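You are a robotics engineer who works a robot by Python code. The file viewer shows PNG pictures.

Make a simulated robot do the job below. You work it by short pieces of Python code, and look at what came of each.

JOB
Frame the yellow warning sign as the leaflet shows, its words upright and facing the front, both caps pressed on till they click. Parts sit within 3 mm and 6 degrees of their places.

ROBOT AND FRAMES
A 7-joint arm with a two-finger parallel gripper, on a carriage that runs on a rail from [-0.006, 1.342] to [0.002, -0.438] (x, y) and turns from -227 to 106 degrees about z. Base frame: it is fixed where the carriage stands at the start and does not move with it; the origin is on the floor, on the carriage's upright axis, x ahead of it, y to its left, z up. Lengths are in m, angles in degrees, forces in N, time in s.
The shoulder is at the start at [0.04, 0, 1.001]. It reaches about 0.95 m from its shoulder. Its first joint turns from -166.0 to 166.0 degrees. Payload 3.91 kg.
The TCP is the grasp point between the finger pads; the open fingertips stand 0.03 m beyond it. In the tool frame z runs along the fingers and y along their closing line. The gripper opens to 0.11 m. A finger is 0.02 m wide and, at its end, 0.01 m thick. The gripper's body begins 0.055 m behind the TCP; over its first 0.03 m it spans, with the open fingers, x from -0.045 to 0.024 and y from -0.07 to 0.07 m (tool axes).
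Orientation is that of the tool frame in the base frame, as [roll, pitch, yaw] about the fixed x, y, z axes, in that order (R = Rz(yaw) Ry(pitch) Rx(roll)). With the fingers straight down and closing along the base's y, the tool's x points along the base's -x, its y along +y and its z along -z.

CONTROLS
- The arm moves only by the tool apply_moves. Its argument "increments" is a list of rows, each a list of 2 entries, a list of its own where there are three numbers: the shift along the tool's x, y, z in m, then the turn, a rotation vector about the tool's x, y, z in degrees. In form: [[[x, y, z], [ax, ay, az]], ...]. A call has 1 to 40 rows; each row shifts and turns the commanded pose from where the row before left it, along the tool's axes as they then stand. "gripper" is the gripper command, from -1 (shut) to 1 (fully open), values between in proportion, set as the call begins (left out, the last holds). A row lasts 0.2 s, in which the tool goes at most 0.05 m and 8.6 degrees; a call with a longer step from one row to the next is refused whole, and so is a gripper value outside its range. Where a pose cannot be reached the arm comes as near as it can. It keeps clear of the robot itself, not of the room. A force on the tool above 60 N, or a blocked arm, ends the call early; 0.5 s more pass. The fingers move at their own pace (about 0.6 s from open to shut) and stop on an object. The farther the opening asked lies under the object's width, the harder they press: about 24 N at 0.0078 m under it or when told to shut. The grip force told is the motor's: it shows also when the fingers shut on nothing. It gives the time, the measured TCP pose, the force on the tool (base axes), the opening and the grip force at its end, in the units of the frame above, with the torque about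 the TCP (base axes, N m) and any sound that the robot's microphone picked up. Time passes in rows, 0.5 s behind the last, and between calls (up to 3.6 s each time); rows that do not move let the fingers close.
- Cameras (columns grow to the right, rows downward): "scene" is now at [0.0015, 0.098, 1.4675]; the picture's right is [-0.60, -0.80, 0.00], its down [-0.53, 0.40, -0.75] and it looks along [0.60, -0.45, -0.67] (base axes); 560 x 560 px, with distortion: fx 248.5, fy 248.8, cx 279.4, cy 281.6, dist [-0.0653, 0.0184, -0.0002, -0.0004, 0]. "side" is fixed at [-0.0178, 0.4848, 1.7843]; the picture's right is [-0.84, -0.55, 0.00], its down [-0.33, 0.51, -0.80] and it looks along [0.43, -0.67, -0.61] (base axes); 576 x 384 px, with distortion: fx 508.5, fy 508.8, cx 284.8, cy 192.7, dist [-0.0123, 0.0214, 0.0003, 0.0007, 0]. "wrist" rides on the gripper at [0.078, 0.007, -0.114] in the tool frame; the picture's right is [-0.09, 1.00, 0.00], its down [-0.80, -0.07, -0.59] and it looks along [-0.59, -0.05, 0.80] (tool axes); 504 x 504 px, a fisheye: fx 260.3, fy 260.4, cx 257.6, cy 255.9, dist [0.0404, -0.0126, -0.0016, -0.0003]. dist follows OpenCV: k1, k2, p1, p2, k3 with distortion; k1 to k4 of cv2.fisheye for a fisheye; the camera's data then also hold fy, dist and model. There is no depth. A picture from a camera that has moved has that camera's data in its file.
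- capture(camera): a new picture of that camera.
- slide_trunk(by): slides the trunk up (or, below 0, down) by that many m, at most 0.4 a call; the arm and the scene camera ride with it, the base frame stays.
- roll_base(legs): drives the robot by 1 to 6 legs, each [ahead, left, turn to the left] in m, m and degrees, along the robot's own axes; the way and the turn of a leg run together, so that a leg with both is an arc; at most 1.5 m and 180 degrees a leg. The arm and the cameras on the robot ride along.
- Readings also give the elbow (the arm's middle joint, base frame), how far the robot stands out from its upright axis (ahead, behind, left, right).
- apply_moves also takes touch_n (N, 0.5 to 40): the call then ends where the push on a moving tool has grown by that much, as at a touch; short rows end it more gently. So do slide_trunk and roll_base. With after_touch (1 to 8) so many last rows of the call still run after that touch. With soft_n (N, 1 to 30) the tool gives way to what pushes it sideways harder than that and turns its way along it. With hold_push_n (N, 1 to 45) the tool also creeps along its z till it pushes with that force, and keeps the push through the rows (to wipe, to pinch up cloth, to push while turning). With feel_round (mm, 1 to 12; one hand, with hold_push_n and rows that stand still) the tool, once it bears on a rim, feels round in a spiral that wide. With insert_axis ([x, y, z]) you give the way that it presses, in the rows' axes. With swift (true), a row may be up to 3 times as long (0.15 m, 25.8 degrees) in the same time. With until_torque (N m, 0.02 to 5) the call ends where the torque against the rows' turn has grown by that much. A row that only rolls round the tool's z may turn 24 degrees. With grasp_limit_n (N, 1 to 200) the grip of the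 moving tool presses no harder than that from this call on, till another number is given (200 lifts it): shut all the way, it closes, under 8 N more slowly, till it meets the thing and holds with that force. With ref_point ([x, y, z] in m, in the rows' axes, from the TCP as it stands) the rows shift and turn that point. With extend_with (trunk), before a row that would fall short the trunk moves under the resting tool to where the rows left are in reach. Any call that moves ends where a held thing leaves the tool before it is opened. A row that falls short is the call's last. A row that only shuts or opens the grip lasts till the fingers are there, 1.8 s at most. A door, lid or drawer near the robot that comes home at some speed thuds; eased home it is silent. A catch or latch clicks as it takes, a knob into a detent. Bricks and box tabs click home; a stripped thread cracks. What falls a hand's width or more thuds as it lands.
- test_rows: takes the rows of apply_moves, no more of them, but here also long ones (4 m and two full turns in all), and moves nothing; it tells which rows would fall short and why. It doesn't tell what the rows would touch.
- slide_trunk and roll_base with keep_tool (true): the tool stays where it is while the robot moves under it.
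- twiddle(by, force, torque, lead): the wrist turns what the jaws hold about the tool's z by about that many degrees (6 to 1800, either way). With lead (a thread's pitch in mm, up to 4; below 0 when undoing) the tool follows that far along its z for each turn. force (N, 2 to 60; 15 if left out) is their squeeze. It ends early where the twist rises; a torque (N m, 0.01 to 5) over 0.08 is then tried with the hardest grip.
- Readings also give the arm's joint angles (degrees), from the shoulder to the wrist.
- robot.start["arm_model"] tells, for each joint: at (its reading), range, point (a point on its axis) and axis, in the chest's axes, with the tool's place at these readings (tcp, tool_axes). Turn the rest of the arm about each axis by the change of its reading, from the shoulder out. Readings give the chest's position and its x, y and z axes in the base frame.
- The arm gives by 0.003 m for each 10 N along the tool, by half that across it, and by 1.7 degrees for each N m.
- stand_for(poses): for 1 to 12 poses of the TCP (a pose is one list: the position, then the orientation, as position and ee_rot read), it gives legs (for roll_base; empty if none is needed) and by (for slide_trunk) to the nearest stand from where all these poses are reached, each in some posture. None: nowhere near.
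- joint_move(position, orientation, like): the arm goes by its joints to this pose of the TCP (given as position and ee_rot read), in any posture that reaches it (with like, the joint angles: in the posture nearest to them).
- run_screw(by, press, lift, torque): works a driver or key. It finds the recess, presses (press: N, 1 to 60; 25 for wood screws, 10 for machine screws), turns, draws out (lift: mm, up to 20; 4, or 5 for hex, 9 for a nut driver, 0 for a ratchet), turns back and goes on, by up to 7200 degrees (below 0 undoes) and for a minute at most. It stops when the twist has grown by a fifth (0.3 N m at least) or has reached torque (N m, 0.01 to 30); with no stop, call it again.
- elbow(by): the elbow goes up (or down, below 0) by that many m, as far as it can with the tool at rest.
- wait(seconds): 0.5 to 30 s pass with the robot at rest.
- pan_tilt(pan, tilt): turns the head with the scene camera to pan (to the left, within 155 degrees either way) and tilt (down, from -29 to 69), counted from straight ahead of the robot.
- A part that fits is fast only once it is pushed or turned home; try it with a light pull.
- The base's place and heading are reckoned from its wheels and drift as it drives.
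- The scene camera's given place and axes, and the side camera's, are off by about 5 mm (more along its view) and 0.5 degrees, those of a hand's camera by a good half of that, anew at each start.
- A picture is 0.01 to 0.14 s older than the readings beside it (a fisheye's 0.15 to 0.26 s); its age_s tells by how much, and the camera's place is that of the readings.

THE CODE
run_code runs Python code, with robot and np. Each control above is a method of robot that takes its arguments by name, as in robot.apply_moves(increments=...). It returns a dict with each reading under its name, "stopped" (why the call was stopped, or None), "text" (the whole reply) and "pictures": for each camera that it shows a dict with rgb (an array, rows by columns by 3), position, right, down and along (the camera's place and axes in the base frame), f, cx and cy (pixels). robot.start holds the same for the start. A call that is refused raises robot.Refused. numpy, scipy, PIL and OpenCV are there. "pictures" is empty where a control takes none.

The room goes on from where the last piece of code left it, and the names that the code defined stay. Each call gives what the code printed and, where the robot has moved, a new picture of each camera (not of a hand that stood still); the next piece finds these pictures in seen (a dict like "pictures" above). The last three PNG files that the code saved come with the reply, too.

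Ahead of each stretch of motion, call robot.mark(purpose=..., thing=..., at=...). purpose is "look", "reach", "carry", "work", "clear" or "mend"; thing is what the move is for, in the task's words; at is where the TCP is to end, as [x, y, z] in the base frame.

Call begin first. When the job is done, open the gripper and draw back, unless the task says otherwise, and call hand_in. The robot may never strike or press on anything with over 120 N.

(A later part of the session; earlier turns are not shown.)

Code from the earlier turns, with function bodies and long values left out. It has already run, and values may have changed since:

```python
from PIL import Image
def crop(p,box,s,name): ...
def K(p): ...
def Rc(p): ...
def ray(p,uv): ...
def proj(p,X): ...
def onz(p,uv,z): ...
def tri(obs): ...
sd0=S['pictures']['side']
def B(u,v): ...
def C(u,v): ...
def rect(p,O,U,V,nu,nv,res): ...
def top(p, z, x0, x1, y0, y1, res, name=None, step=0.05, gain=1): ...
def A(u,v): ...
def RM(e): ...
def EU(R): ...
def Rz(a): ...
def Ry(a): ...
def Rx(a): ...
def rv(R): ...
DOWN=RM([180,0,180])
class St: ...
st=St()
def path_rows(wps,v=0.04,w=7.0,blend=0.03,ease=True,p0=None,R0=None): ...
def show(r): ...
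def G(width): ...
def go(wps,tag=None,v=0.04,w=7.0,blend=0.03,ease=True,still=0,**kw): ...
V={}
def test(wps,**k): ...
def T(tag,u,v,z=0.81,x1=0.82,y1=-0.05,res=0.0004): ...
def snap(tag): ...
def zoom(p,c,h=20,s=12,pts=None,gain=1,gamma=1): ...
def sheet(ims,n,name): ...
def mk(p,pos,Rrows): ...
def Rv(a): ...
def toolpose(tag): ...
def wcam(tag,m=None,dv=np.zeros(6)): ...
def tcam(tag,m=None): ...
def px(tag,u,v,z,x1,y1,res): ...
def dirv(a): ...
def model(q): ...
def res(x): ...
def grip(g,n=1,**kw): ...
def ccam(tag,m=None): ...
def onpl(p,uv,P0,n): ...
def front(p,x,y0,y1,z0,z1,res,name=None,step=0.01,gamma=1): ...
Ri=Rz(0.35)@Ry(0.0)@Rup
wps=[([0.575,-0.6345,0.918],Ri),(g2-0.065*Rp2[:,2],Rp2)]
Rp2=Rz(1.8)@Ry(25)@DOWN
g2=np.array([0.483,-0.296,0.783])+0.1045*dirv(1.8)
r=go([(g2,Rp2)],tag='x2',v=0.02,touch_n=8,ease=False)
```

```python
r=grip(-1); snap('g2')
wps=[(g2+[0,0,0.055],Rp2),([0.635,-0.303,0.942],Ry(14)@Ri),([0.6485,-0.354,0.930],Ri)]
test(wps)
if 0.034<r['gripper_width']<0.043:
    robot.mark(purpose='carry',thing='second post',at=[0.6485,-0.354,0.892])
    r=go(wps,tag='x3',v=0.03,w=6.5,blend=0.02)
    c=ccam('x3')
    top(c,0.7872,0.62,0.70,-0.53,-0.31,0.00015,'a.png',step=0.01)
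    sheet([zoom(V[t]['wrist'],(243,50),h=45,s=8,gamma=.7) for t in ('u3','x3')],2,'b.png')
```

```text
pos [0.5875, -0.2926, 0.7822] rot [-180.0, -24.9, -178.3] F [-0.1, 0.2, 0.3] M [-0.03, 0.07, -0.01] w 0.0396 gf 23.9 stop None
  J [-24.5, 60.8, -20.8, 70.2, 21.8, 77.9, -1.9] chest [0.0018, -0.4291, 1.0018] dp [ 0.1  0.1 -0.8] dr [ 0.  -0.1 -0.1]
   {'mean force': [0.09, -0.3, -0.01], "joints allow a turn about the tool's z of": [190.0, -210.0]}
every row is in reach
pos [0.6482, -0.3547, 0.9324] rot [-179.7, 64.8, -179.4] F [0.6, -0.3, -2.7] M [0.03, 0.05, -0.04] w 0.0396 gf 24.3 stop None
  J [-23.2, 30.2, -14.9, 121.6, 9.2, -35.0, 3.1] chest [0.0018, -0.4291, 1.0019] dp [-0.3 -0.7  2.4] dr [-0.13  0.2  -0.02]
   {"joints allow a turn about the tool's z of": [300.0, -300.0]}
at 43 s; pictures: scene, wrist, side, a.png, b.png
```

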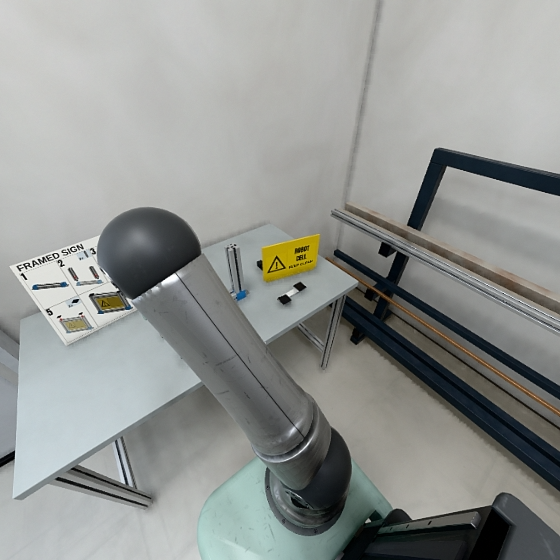

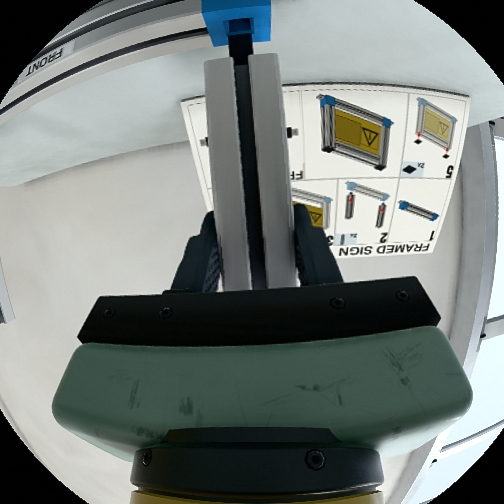

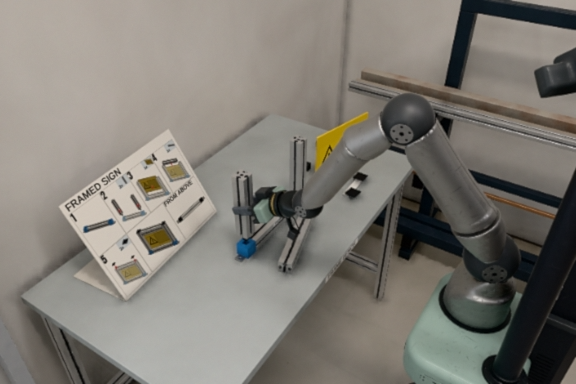

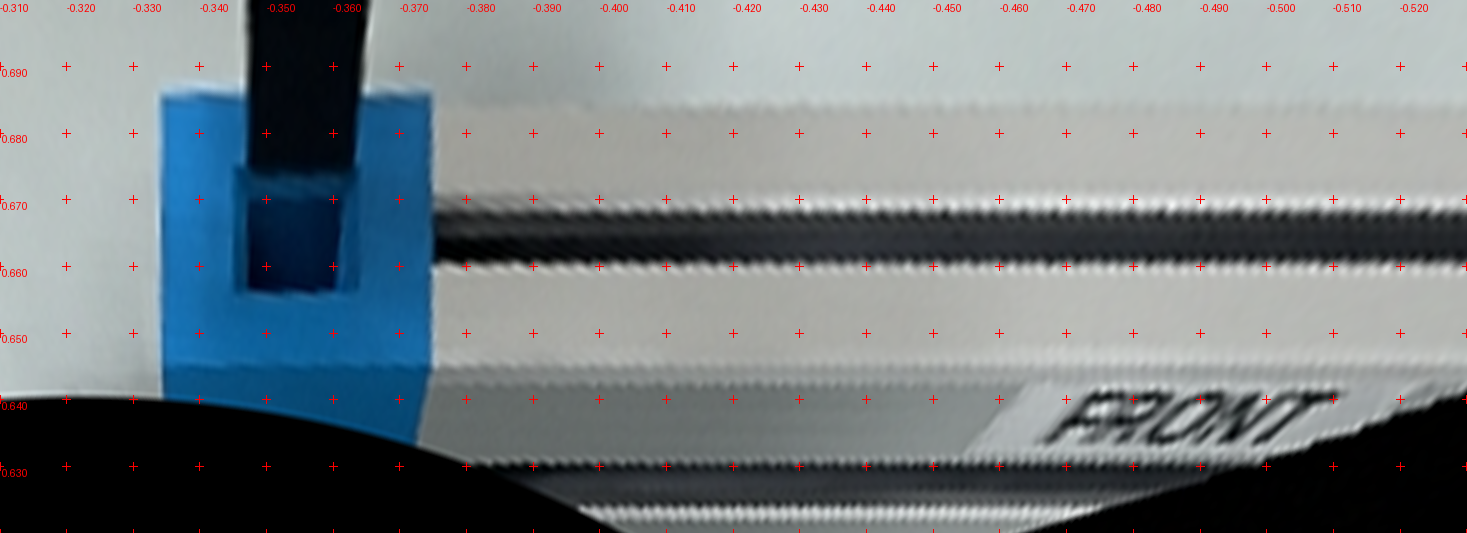

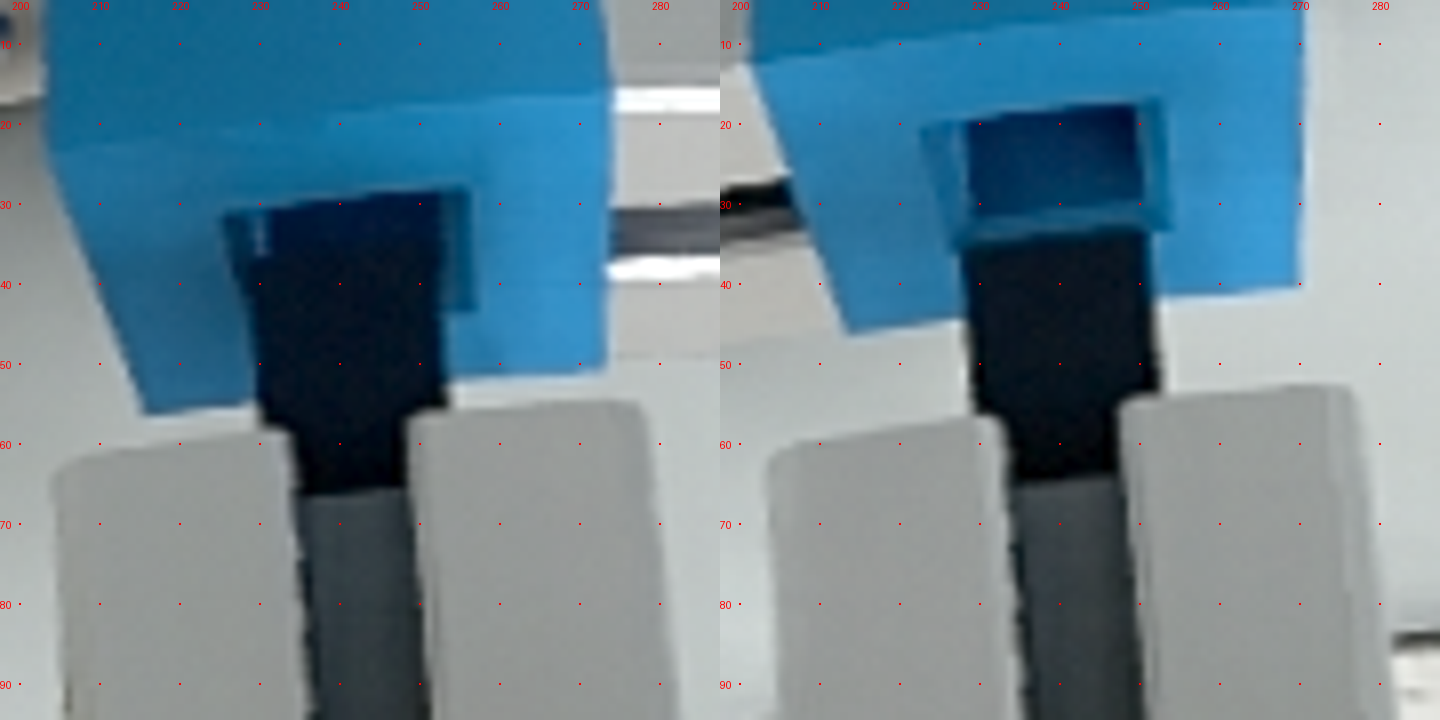

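```python
robot.mark(purpose='work',thing='second post',at=[0.649,-0.3544,0.893])
r=go([([0.649,-0.3544,0.922],Ri),([0.649,-0.3544,0.8885],Ri)],tag='x4',v=0.005,ease=False,blend=0.001,touch_n=18)
crop(V['x4']['wrist'],(120,0,400,140),5,'b.png')
im=Image.fromarray(V['x4']['wrist']['rgb']).crop((270,90,490,290)).rotate(180).resize((1100,1000),Image.LANCZOS); im.save('a.png')
crop(V['x2']['scene'],(215,225,335,315),12,'c.png')
```

```text
pos [0.6485, -0.3542, 0.8937] rot [-180.0, 65.3, -179.7] F [-0.3, -2.5, 11.1] M [0.05, 0.13, 0.01] w 0.0396 gf 23.7 stop None
  J [-22.4, 35.5, -13.8, 121.5, 9.0, -40.5, 4.6] chest [0.0011, -0.4302, 1.0038] dp [-0.5  0.2  5.2] dr [ 0.   -0.3  -0.05]
   {"joints allow a turn about the tool's z of": [290.0, -300.0]}
at 45 s; pictures: scene, wrist, side, b.png, a.png, c.png
```

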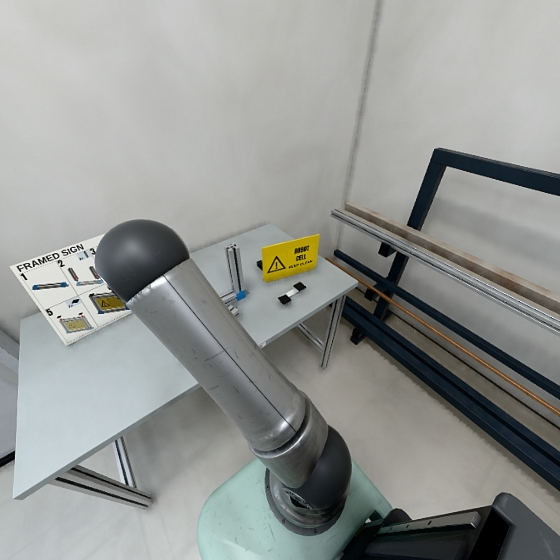

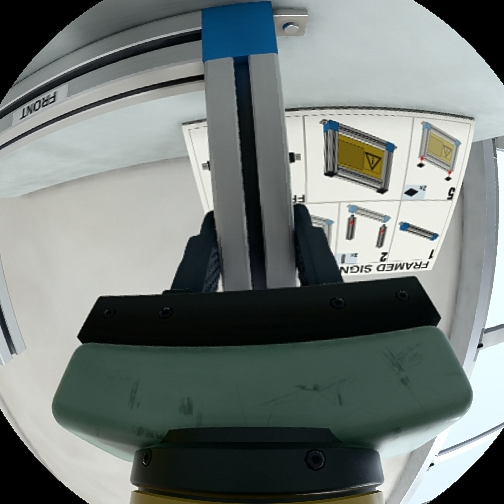

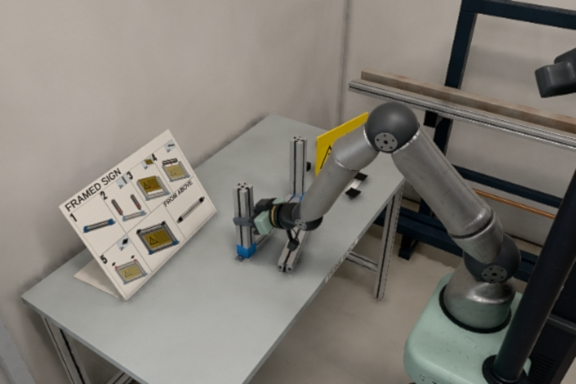

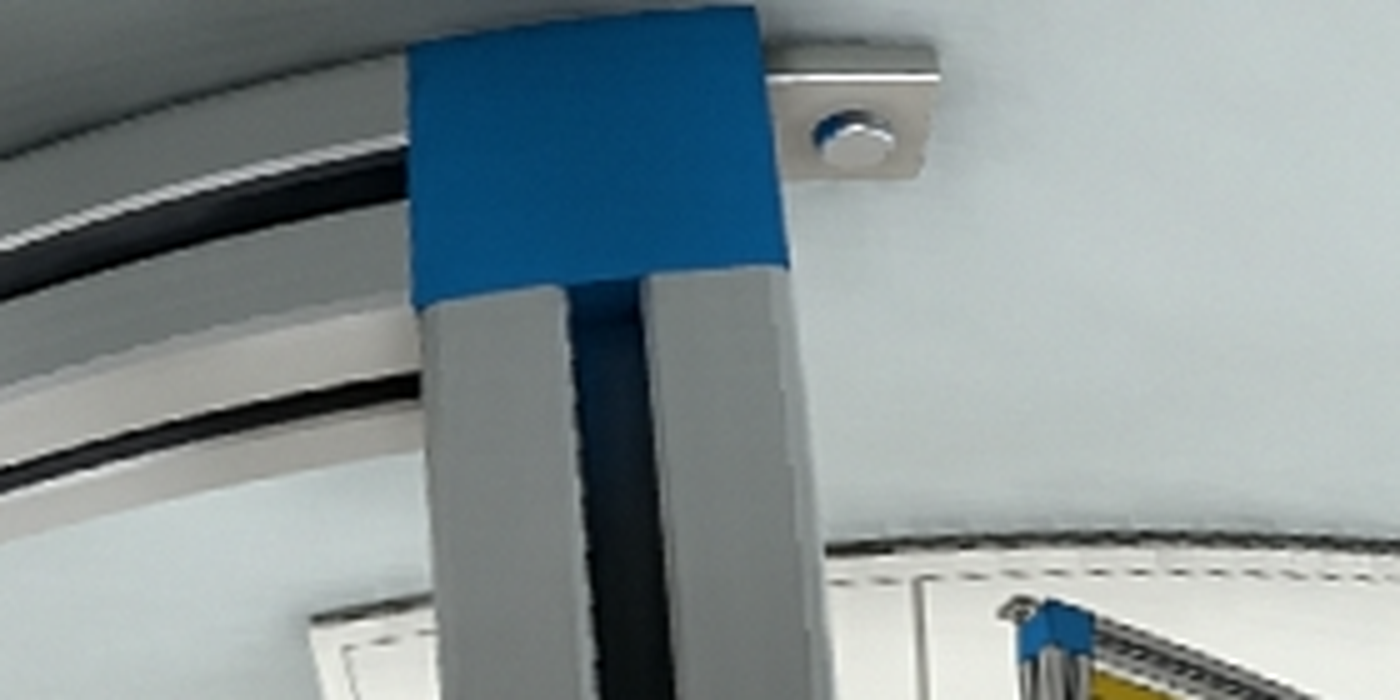

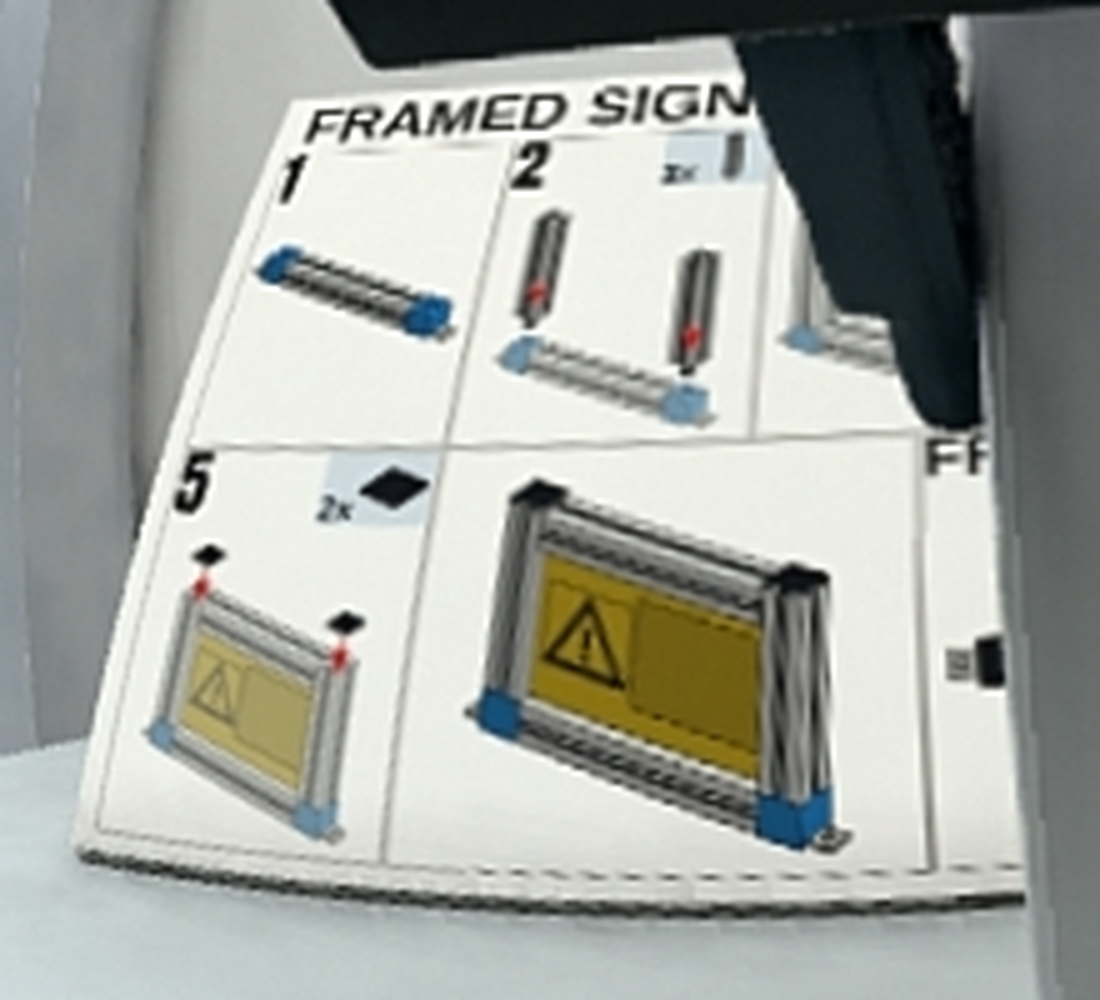

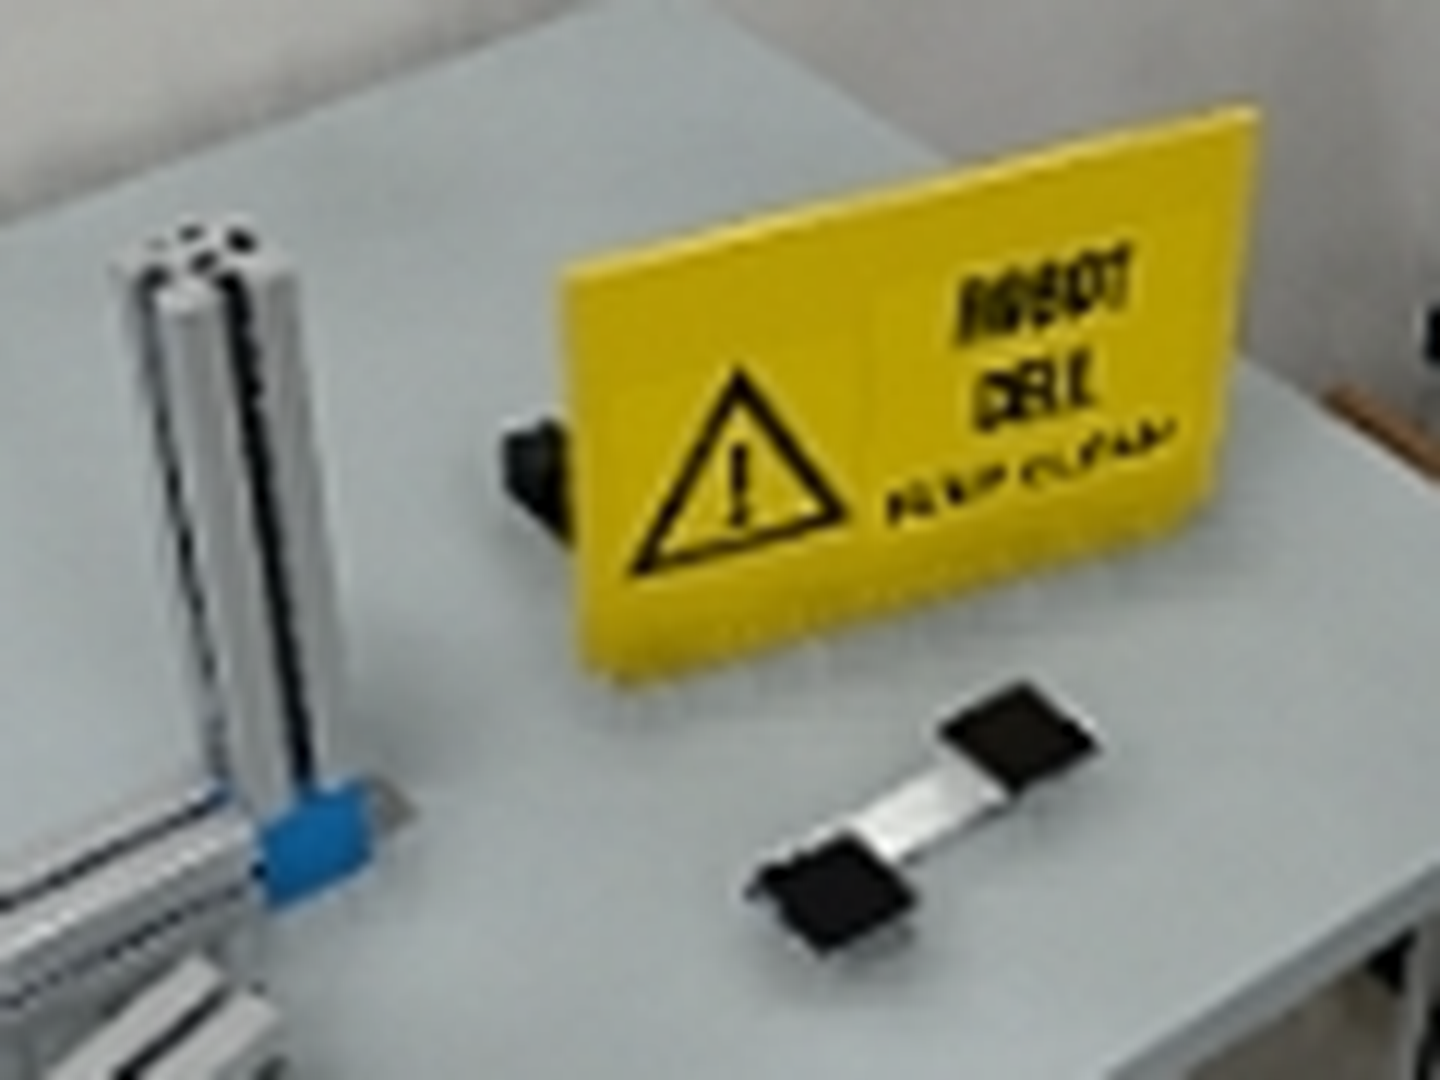

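```python
sheet([zoom(V['u2']['wrist'],(90,232)),zoom(V['u4']['wrist'],(90,305)),zoom(V['w1']['wrist'],(65,308)),zoom(V['u2']['wrist'],(85,35)),zoom(V['u4']['wrist'],(68,82)),zoom(V['w1']['wrist'],(105,245))],3,'a.png')
crop(V['u4']['wrist'],(0,60,130,330),4,'b.png')
sheet([zoom(V['w2']['wrist'],(20,222)),zoom(V['w1']['wrist'],(22,238)),zoom(V['w1']['wrist'],(68,187),h=40,s=6,gamma=.6),zoom(V['w2']['wrist'],(15,146),gamma=.6)],3,'c.png')
```

```text
at 45 s; pictures: a.png, b.png, c.png
```

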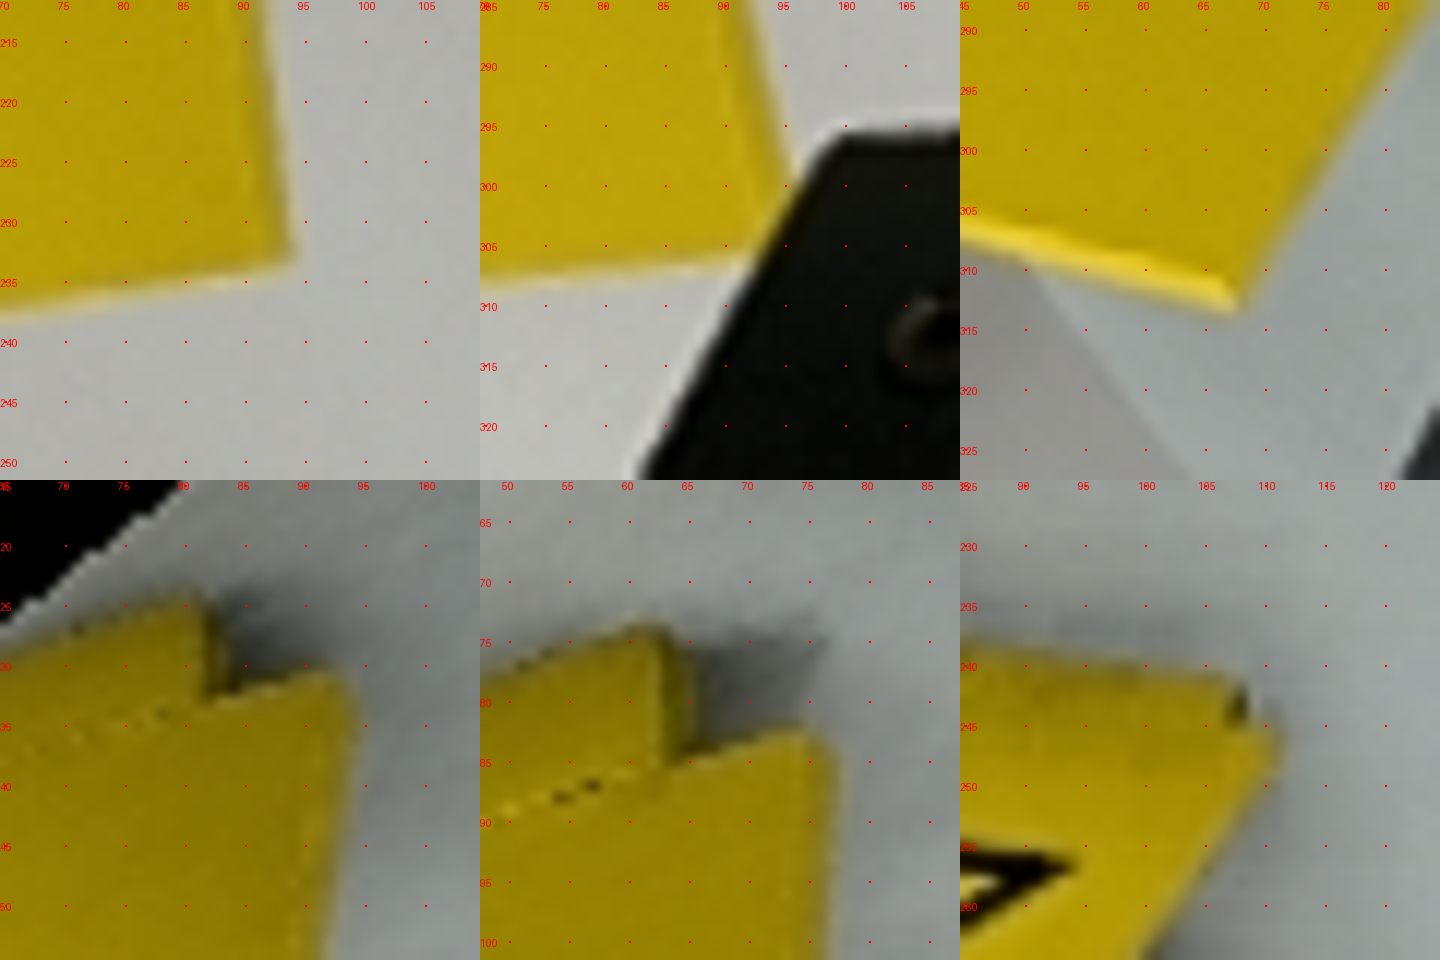

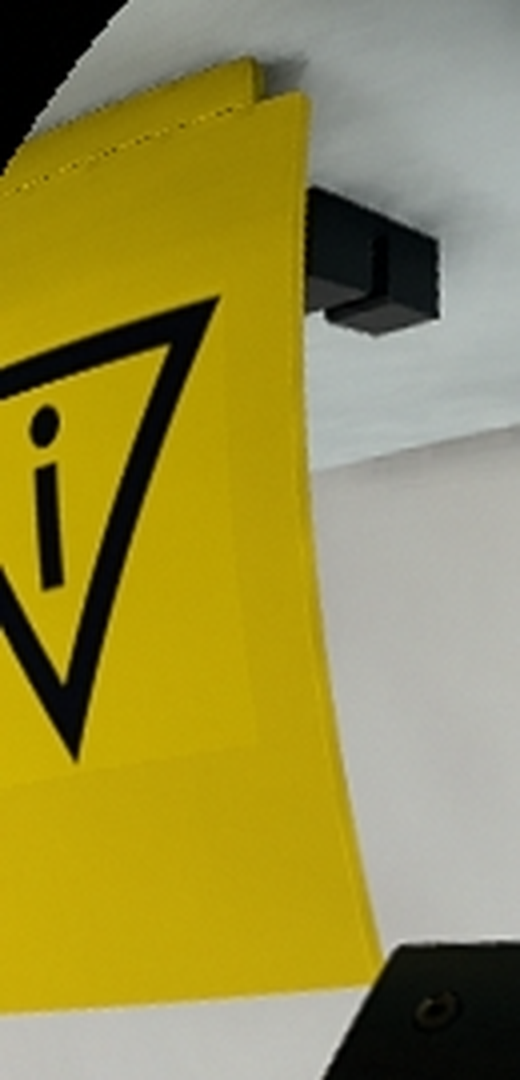

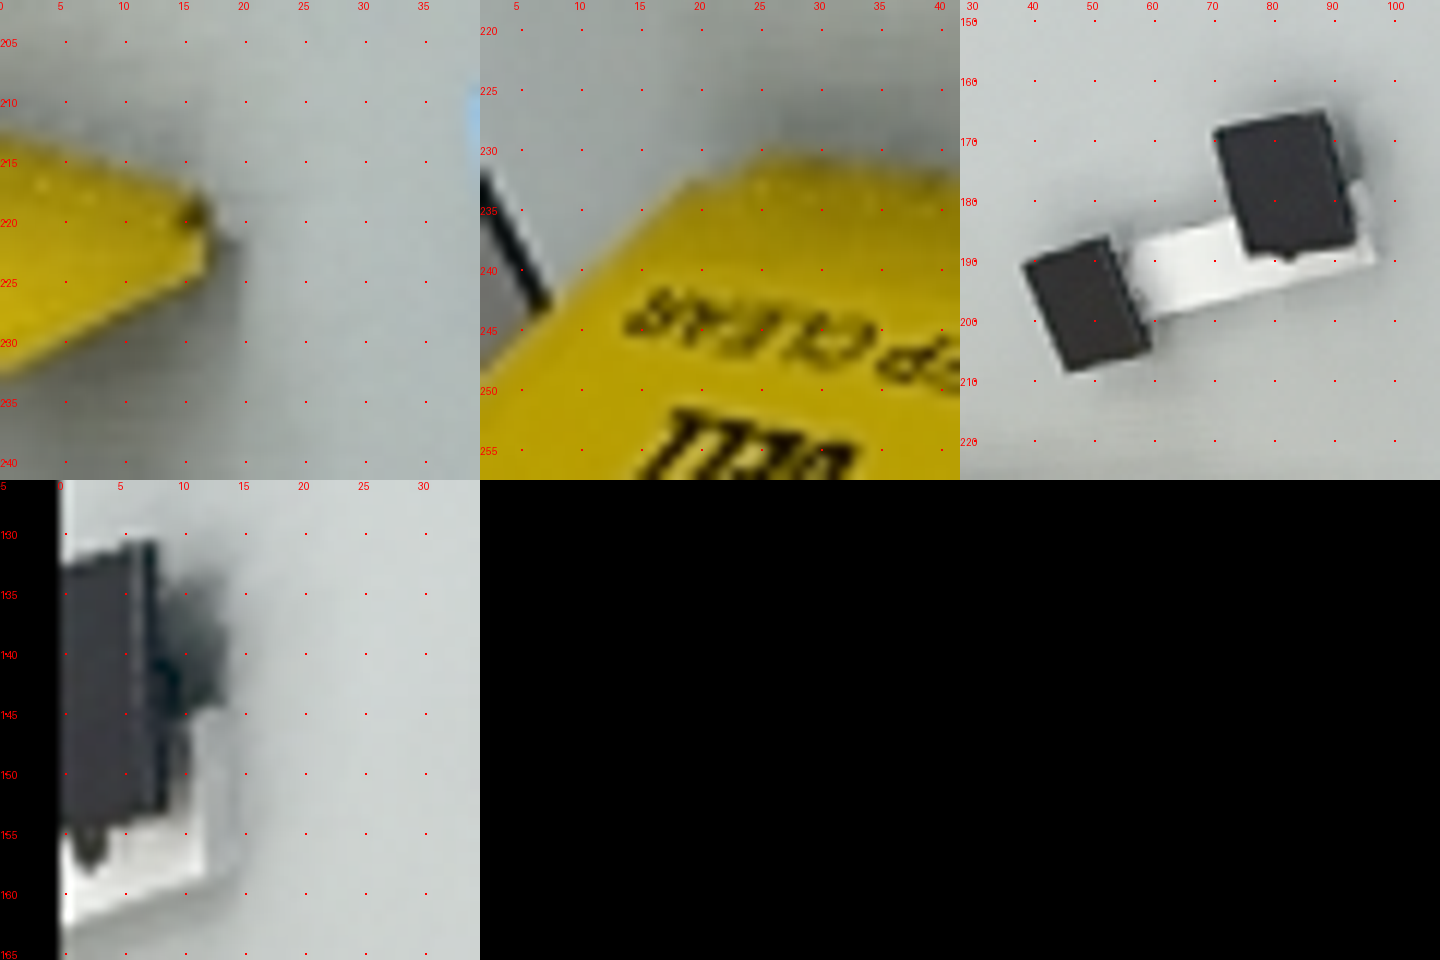

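```python
print('TLback',tri([(ccam('u2'),(94.3,233.2)),(wcam('w1'),(68,313.8))]))
print('tongueL',tri([(ccam('u2'),(81,23.7)),(wcam('u4'),(62.3,73.3)),(wcam('w1'),(107.5,241)),(wcam('w2'),(16,217))]))
print('shoulderLback',tri([(ccam('u2'),(94.3,33)),(wcam('u4'),(77.5,85)),(wcam('w1'),(111.3,247)),(wcam('w2'),(17.3,224))]))
print('tongueR',onz(wcam('w1'),(25.3,230),0.747),'shoulderR',onz(wcam('w1'),(18.7,232.7),0.756))
def E(u,v): return (215+(u+.5)/12-.5,225+(v+.5)/12-.5)
s2=V['x2']['scene']
for z in (0.93,0.94):
    print(onz(s2,E(560,270),z),onz(s2,E(1260,103),z), onz(sd0,B(886,186),z),onz(sd0,B(1140,60),z))
print(onz(s2,E(205,262),0.9872))
for z in (0.765,0.775):
  print(z,[onz(wcam('w1'),uv,z) for uv in ((69.7,168),(88,164.5),(93.3,187),(75.8,189.5))],[onz(wcam('w1'),uv,z) for uv in ((38,190.7),(52,185.7),(59.3,205),(45.5,208.7))])
```

```text
TLback (array([ 0.6711, -0.7596,  0.9294]), [array([-0.4,  0.2]), array([0.2, 0. ])])
tongueL (array([ 0.6585, -0.7667,  0.7548]), [array([-0.3, -0.1]), array([-0.6,  0.3]), array([0.5, 0.1]), array([-0.1,  0. ])])
shoulderLback (array([ 0.6691, -0.7584,  0.7628]), [array([ 0. , -0.4]), array([-0.1, -1.4]), array([0.3, 0.7]), array([-0.6, -0.2])])
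tongueR [ 0.6072 -0.9977  0.747 ] shoulderR [ 0.6063 -1.0149  0.756 ]
[ 0.6826 -0.7649  0.93  ] [ 0.6197 -1.0167  0.93  ] [ 0.6706 -0.762   0.93  ] [ 0.6072 -1.0069  0.93  ]
[ 0.67   -0.7569  0.94  ] [ 0.6083 -1.0039  0.94  ] [ 0.6626 -0.7474  0.94  ] [ 0.5999 -0.9894  0.94  ]
[ 0.677  -0.6401  0.9872]
0.765 [array([ 0.503 , -0.7801,  0.765 ]), array([ 0.5059, -0.7398,  0.765 ]), array([ 0.5455, -0.7443,  0.765 ]), array([ 0.5427, -0.7834,  0.765 ])] [array([ 0.5256, -0.8781,  0.765 ]), array([ 0.5244, -0.8361,  0.765 ]), array([ 0.5637, -0.8371,  0.765 ]), array([ 0.5643, -0.8781,  0.765 ])]
0.775 [array([ 0.5014, -0.7714,  0.775 ]), array([ 0.5042, -0.7322,  0.775 ]), array([ 0.5427, -0.7366,  0.775 ]), array([ 0.5399, -0.7746,  0.775 ])] [array([ 0.5233, -0.8667,  0.775 ]), array([ 0.5221, -0.8258,  0.775 ]), array([ 0.5604, -0.8268,  0.775 ]), array([ 0.561 , -0.8667,  0.775 ])]
at 45 s; pictures: none, as the robot has not moved
```

```python
robot.mark(purpose='clear',thing='second post',at=[0.575,-0.3544,0.925])
r=go([([0.649,-0.3544,0.893],Ri)],ease=False,gripper=G(0.06),still=1,tag='x5')
r=go([([0.575,-0.3544,0.928],Ri)],tag='x6')
robot.mark(purpose='reach',thing='yellow warning sign',at=[0.636,-0.885,0.92])
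r=robot.slide_trunk(by=0.12); st.last=r; st.p=st.p+[0,0,0.12]; show(r); snap('x7')
def RS(yaw,tilt=20): return Rz(90+yaw)@Ry(tilt)@DOWN
print(RS(0))
test([([0.662,-0.415,1.115],RS(0.3)),([0.645,-0.85,1.04],RS(-14)),([0.636,-0.885,0.92],RS(-14))])
r=go([([0.662,-0.415,1.115],RS(0.3))],tag='y1')
top(ccam('y1'),0.9872,0.62,0.70,-0.67,-0.32,0.00023,'a.png',step=0.01)
top(ccam('y1'),0.7872,0.50,0.70,-0.80,-0.32,0.00032,'b.png',step=0.02)
```

```text
pos [0.6476, -0.3539, 0.8935] rot [180.0, 65.2, -179.6] F [0.2, 0.4, -0.2] M [-0.02, 0.04, 0.01] w 0.06 gf 0.1 stop None
  J [-22.4, 35.5, -13.7, 121.7, 9.0, -40.6, 4.6] chest [0.0015, -0.43, 1.0034] dp [-1.4  0.5  0.5] dr [ 0.   -0.2   0.05]
   {"joints allow a turn about the tool's z of": [290.0, -300.0]}
pos [0.5741, -0.3536, 0.9268] rot [179.9, 65.1, -179.7] F [-0.2, -0.1, 0.6] M [-0.01, 0.0, -0.01] w 0.06 gf 0.1 stop None
  J [-25.8, 24.5, -14.4, 134.9, 11.8, -43.2, 1.7] chest [0.0023, -0.4283, 1.003] dp [-0.9  0.8 -1.2] dr [ 0.04 -0.1   0.04]
   {"joints allow a turn about the tool's z of": [290.0, -300.0]}
pos [0.5747, -0.3539, 1.0466] rot [180.0, 65.1, -179.7] F [0.0, 0.2, -0.3] M [0.0, -0.03, 0.0] w 0.06 gf 0.0 stop None
  J [-26.0, 24.7, -14.6, 134.9, 11.8, -43.3, 1.9] chest [0.0021, -0.4283, 1.123] dp [-0.3  0.5 -1.4] dr [ 0.   -0.1  -0.05]
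[[-0.     -1.     -0.    ]
 [-0.9397  0.     -0.342 ]
 [ 0.342   0.     -0.9397]]
every row is in reach
pos [0.6608, -0.4149, 1.1144] rot [-180.0, -19.9, -89.9] F [0.4, -0.4, -0.3] M [0.01, 0.05, -0.01] w 0.06 gf 0.1 stop None
  J [12.0, 44.5, 37.1, 69.4, -44.4, 82.7, -63.0] chest [0.0019, -0.4284, 1.1226] dp [-1.2  0.1 -0.6] dr [ 0.1  0.  -0.2]
   {"joints allow a turn about the tool's z of": [290.0, -120.0]}
at 53 s; pictures: scene, wrist, side, a.png, b.png
```

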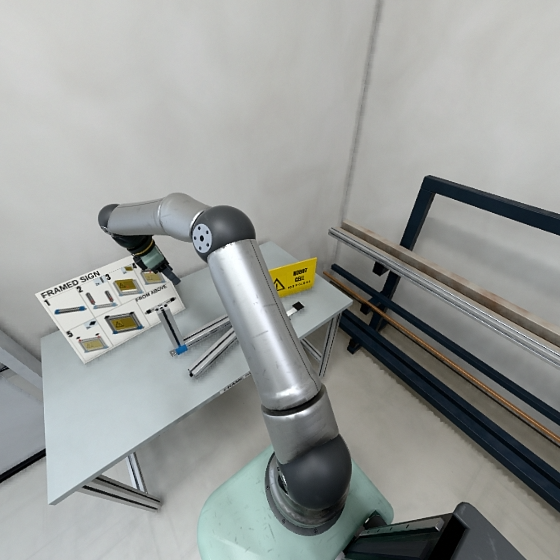

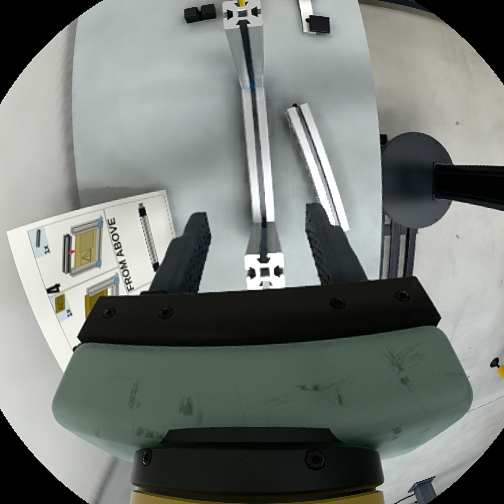

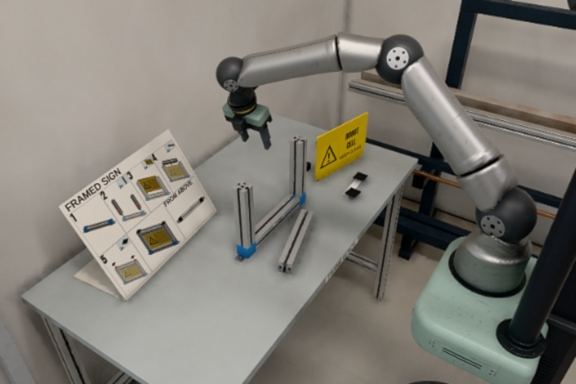

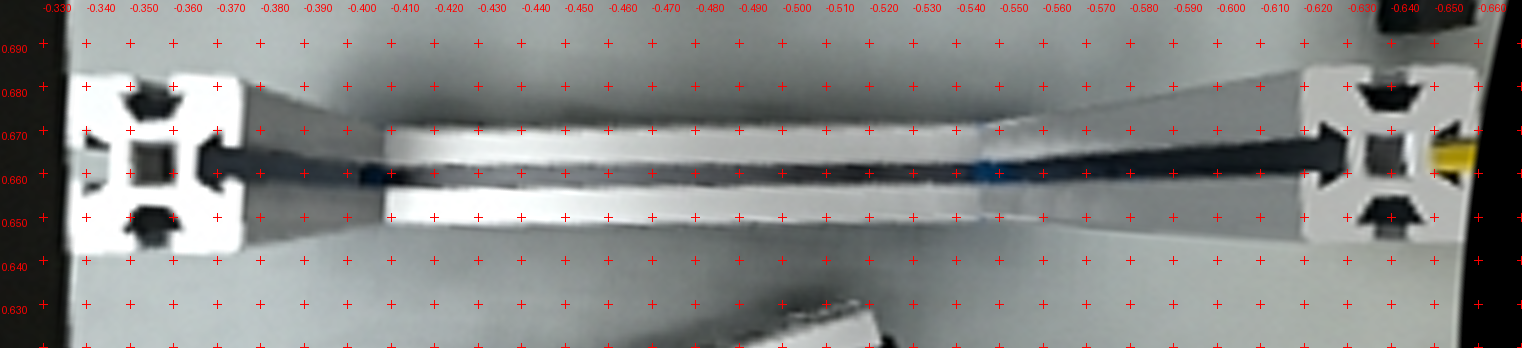

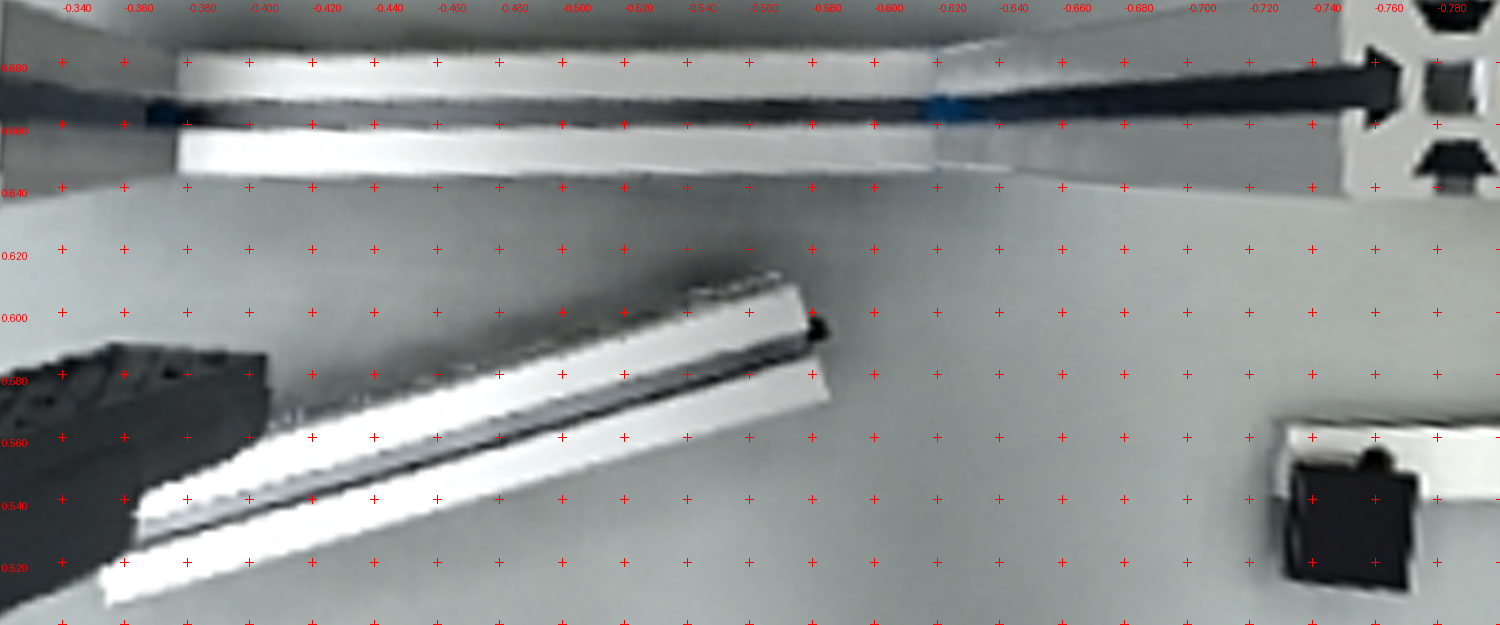

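```python
gs=np.array([0.637,-0.885,0.92]); Rs=RS(-14)
r=go([([0.655,-0.72,1.075],RS(-9)),(gs-0.085*Rs[:,2],Rs)],tag='y2',gripper=G(0.04),blend=0.06)
top(ccam('y2'),0.928,0.56,0.72,-1.05,-0.70,0.00023,'a.png',step=0.02)
top(ccam('y2'),0.765,0.48,0.60,-0.92,-0.70,0.00015,'b.png',step=0.01)
```

```text
pos [0.643, -0.8561, 0.9975] rot [180.0, -20.2, -103.8] F [-0.1, -0.2, -0.8] M [-0.02, 0.03, 0.0] w 0.0399 gf 0.0 stop None
  J [39.1, 66.0, 27.7, 42.8, -46.8, 74.1, -91.3] chest [0.0019, -0.4283, 1.1227] dp [-1.   0.7 -2.4] dr [-0.19  0.05  0.2 ]
   {"joints allow a turn about the tool's z of": [280.0, -80.0]}
at 57 s; pictures: scene, wrist, side, a.png, b.png
```

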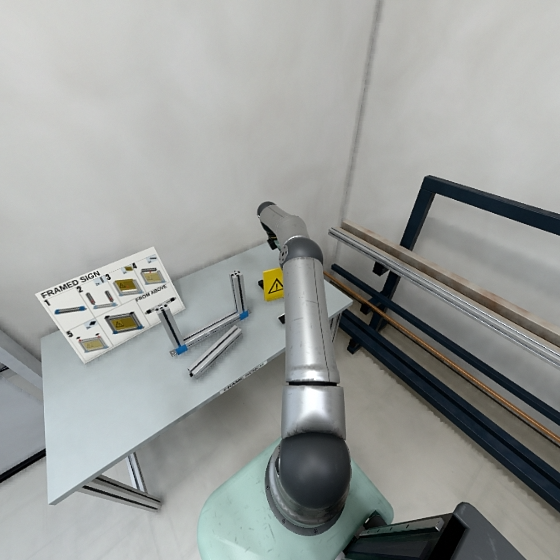

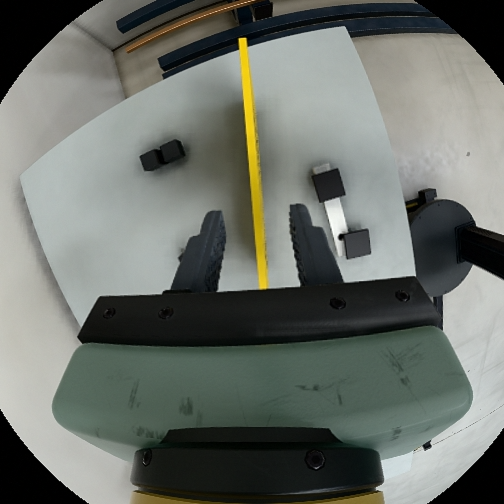

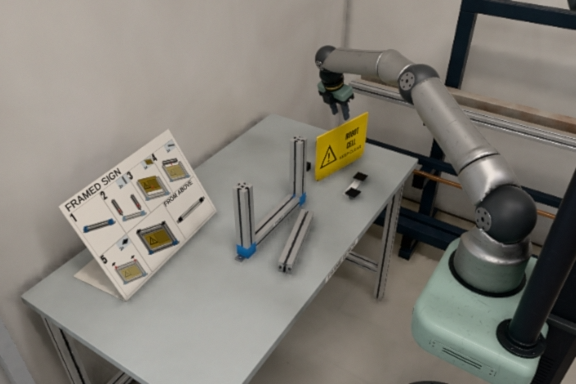

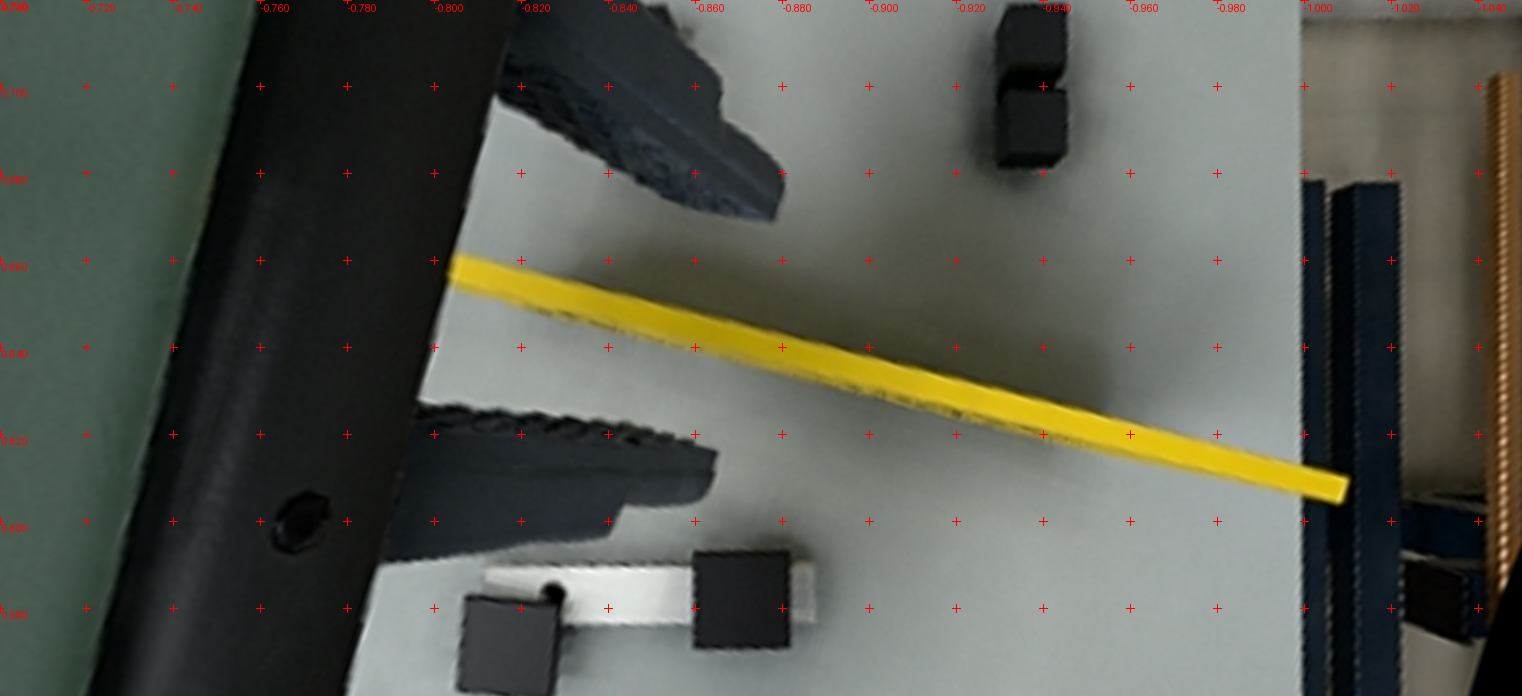

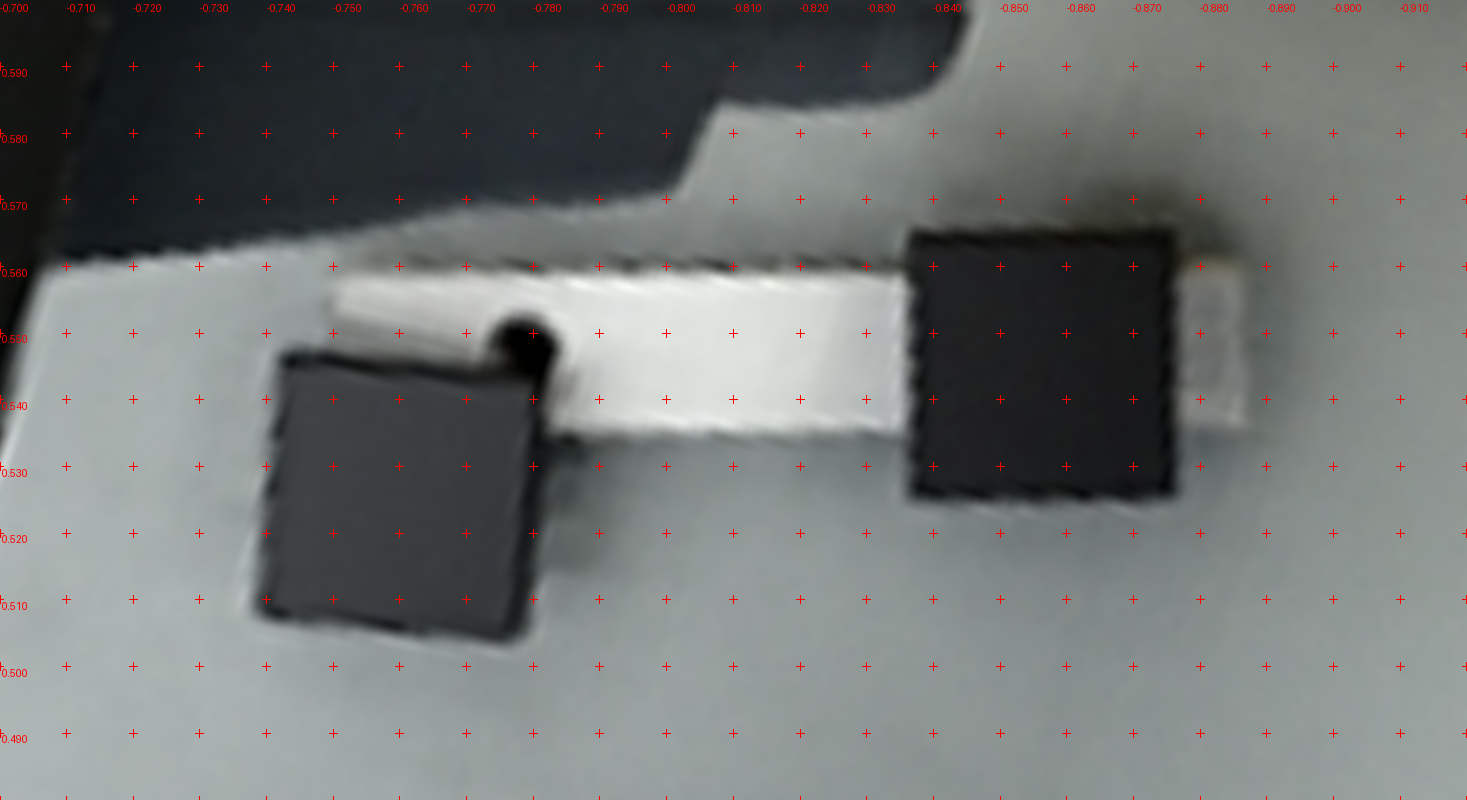

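```python
gs=np.array([0.6393,-0.8815,0.92]); Rs=RS(-14.1)
robot.mark(purpose='reach',thing='yellow warning sign',at=gs.tolist())
r=go([(gs,Rs)],tag='y3',v=0.02,touch_n=4,ease=False)
top(ccam('y3'),0.928,0.56,0.72,-1.05,-0.70,0.00023,'a.png',step=0.02)
```

```text
pos [0.6389, -0.8806, 0.9172] rot [180.0, -20.1, -104.3] F [-0.1, -0.1, 0.4] M [-0.01, 0.01, 0.0] w 0.0399 gf 0.1 stop None
  J [40.1, 74.3, 28.3, 38.6, -50.0, 69.8, -91.0] chest [0.0028, -0.4304, 1.122] dp [-0.4  0.9 -2.8] dr [-0.1   0.02 -0.2 ]
   {"joints allow a turn about the tool's z of": [280.0, -80.0]}
at 60 s; pictures: scene, wrist, side, a.png
```

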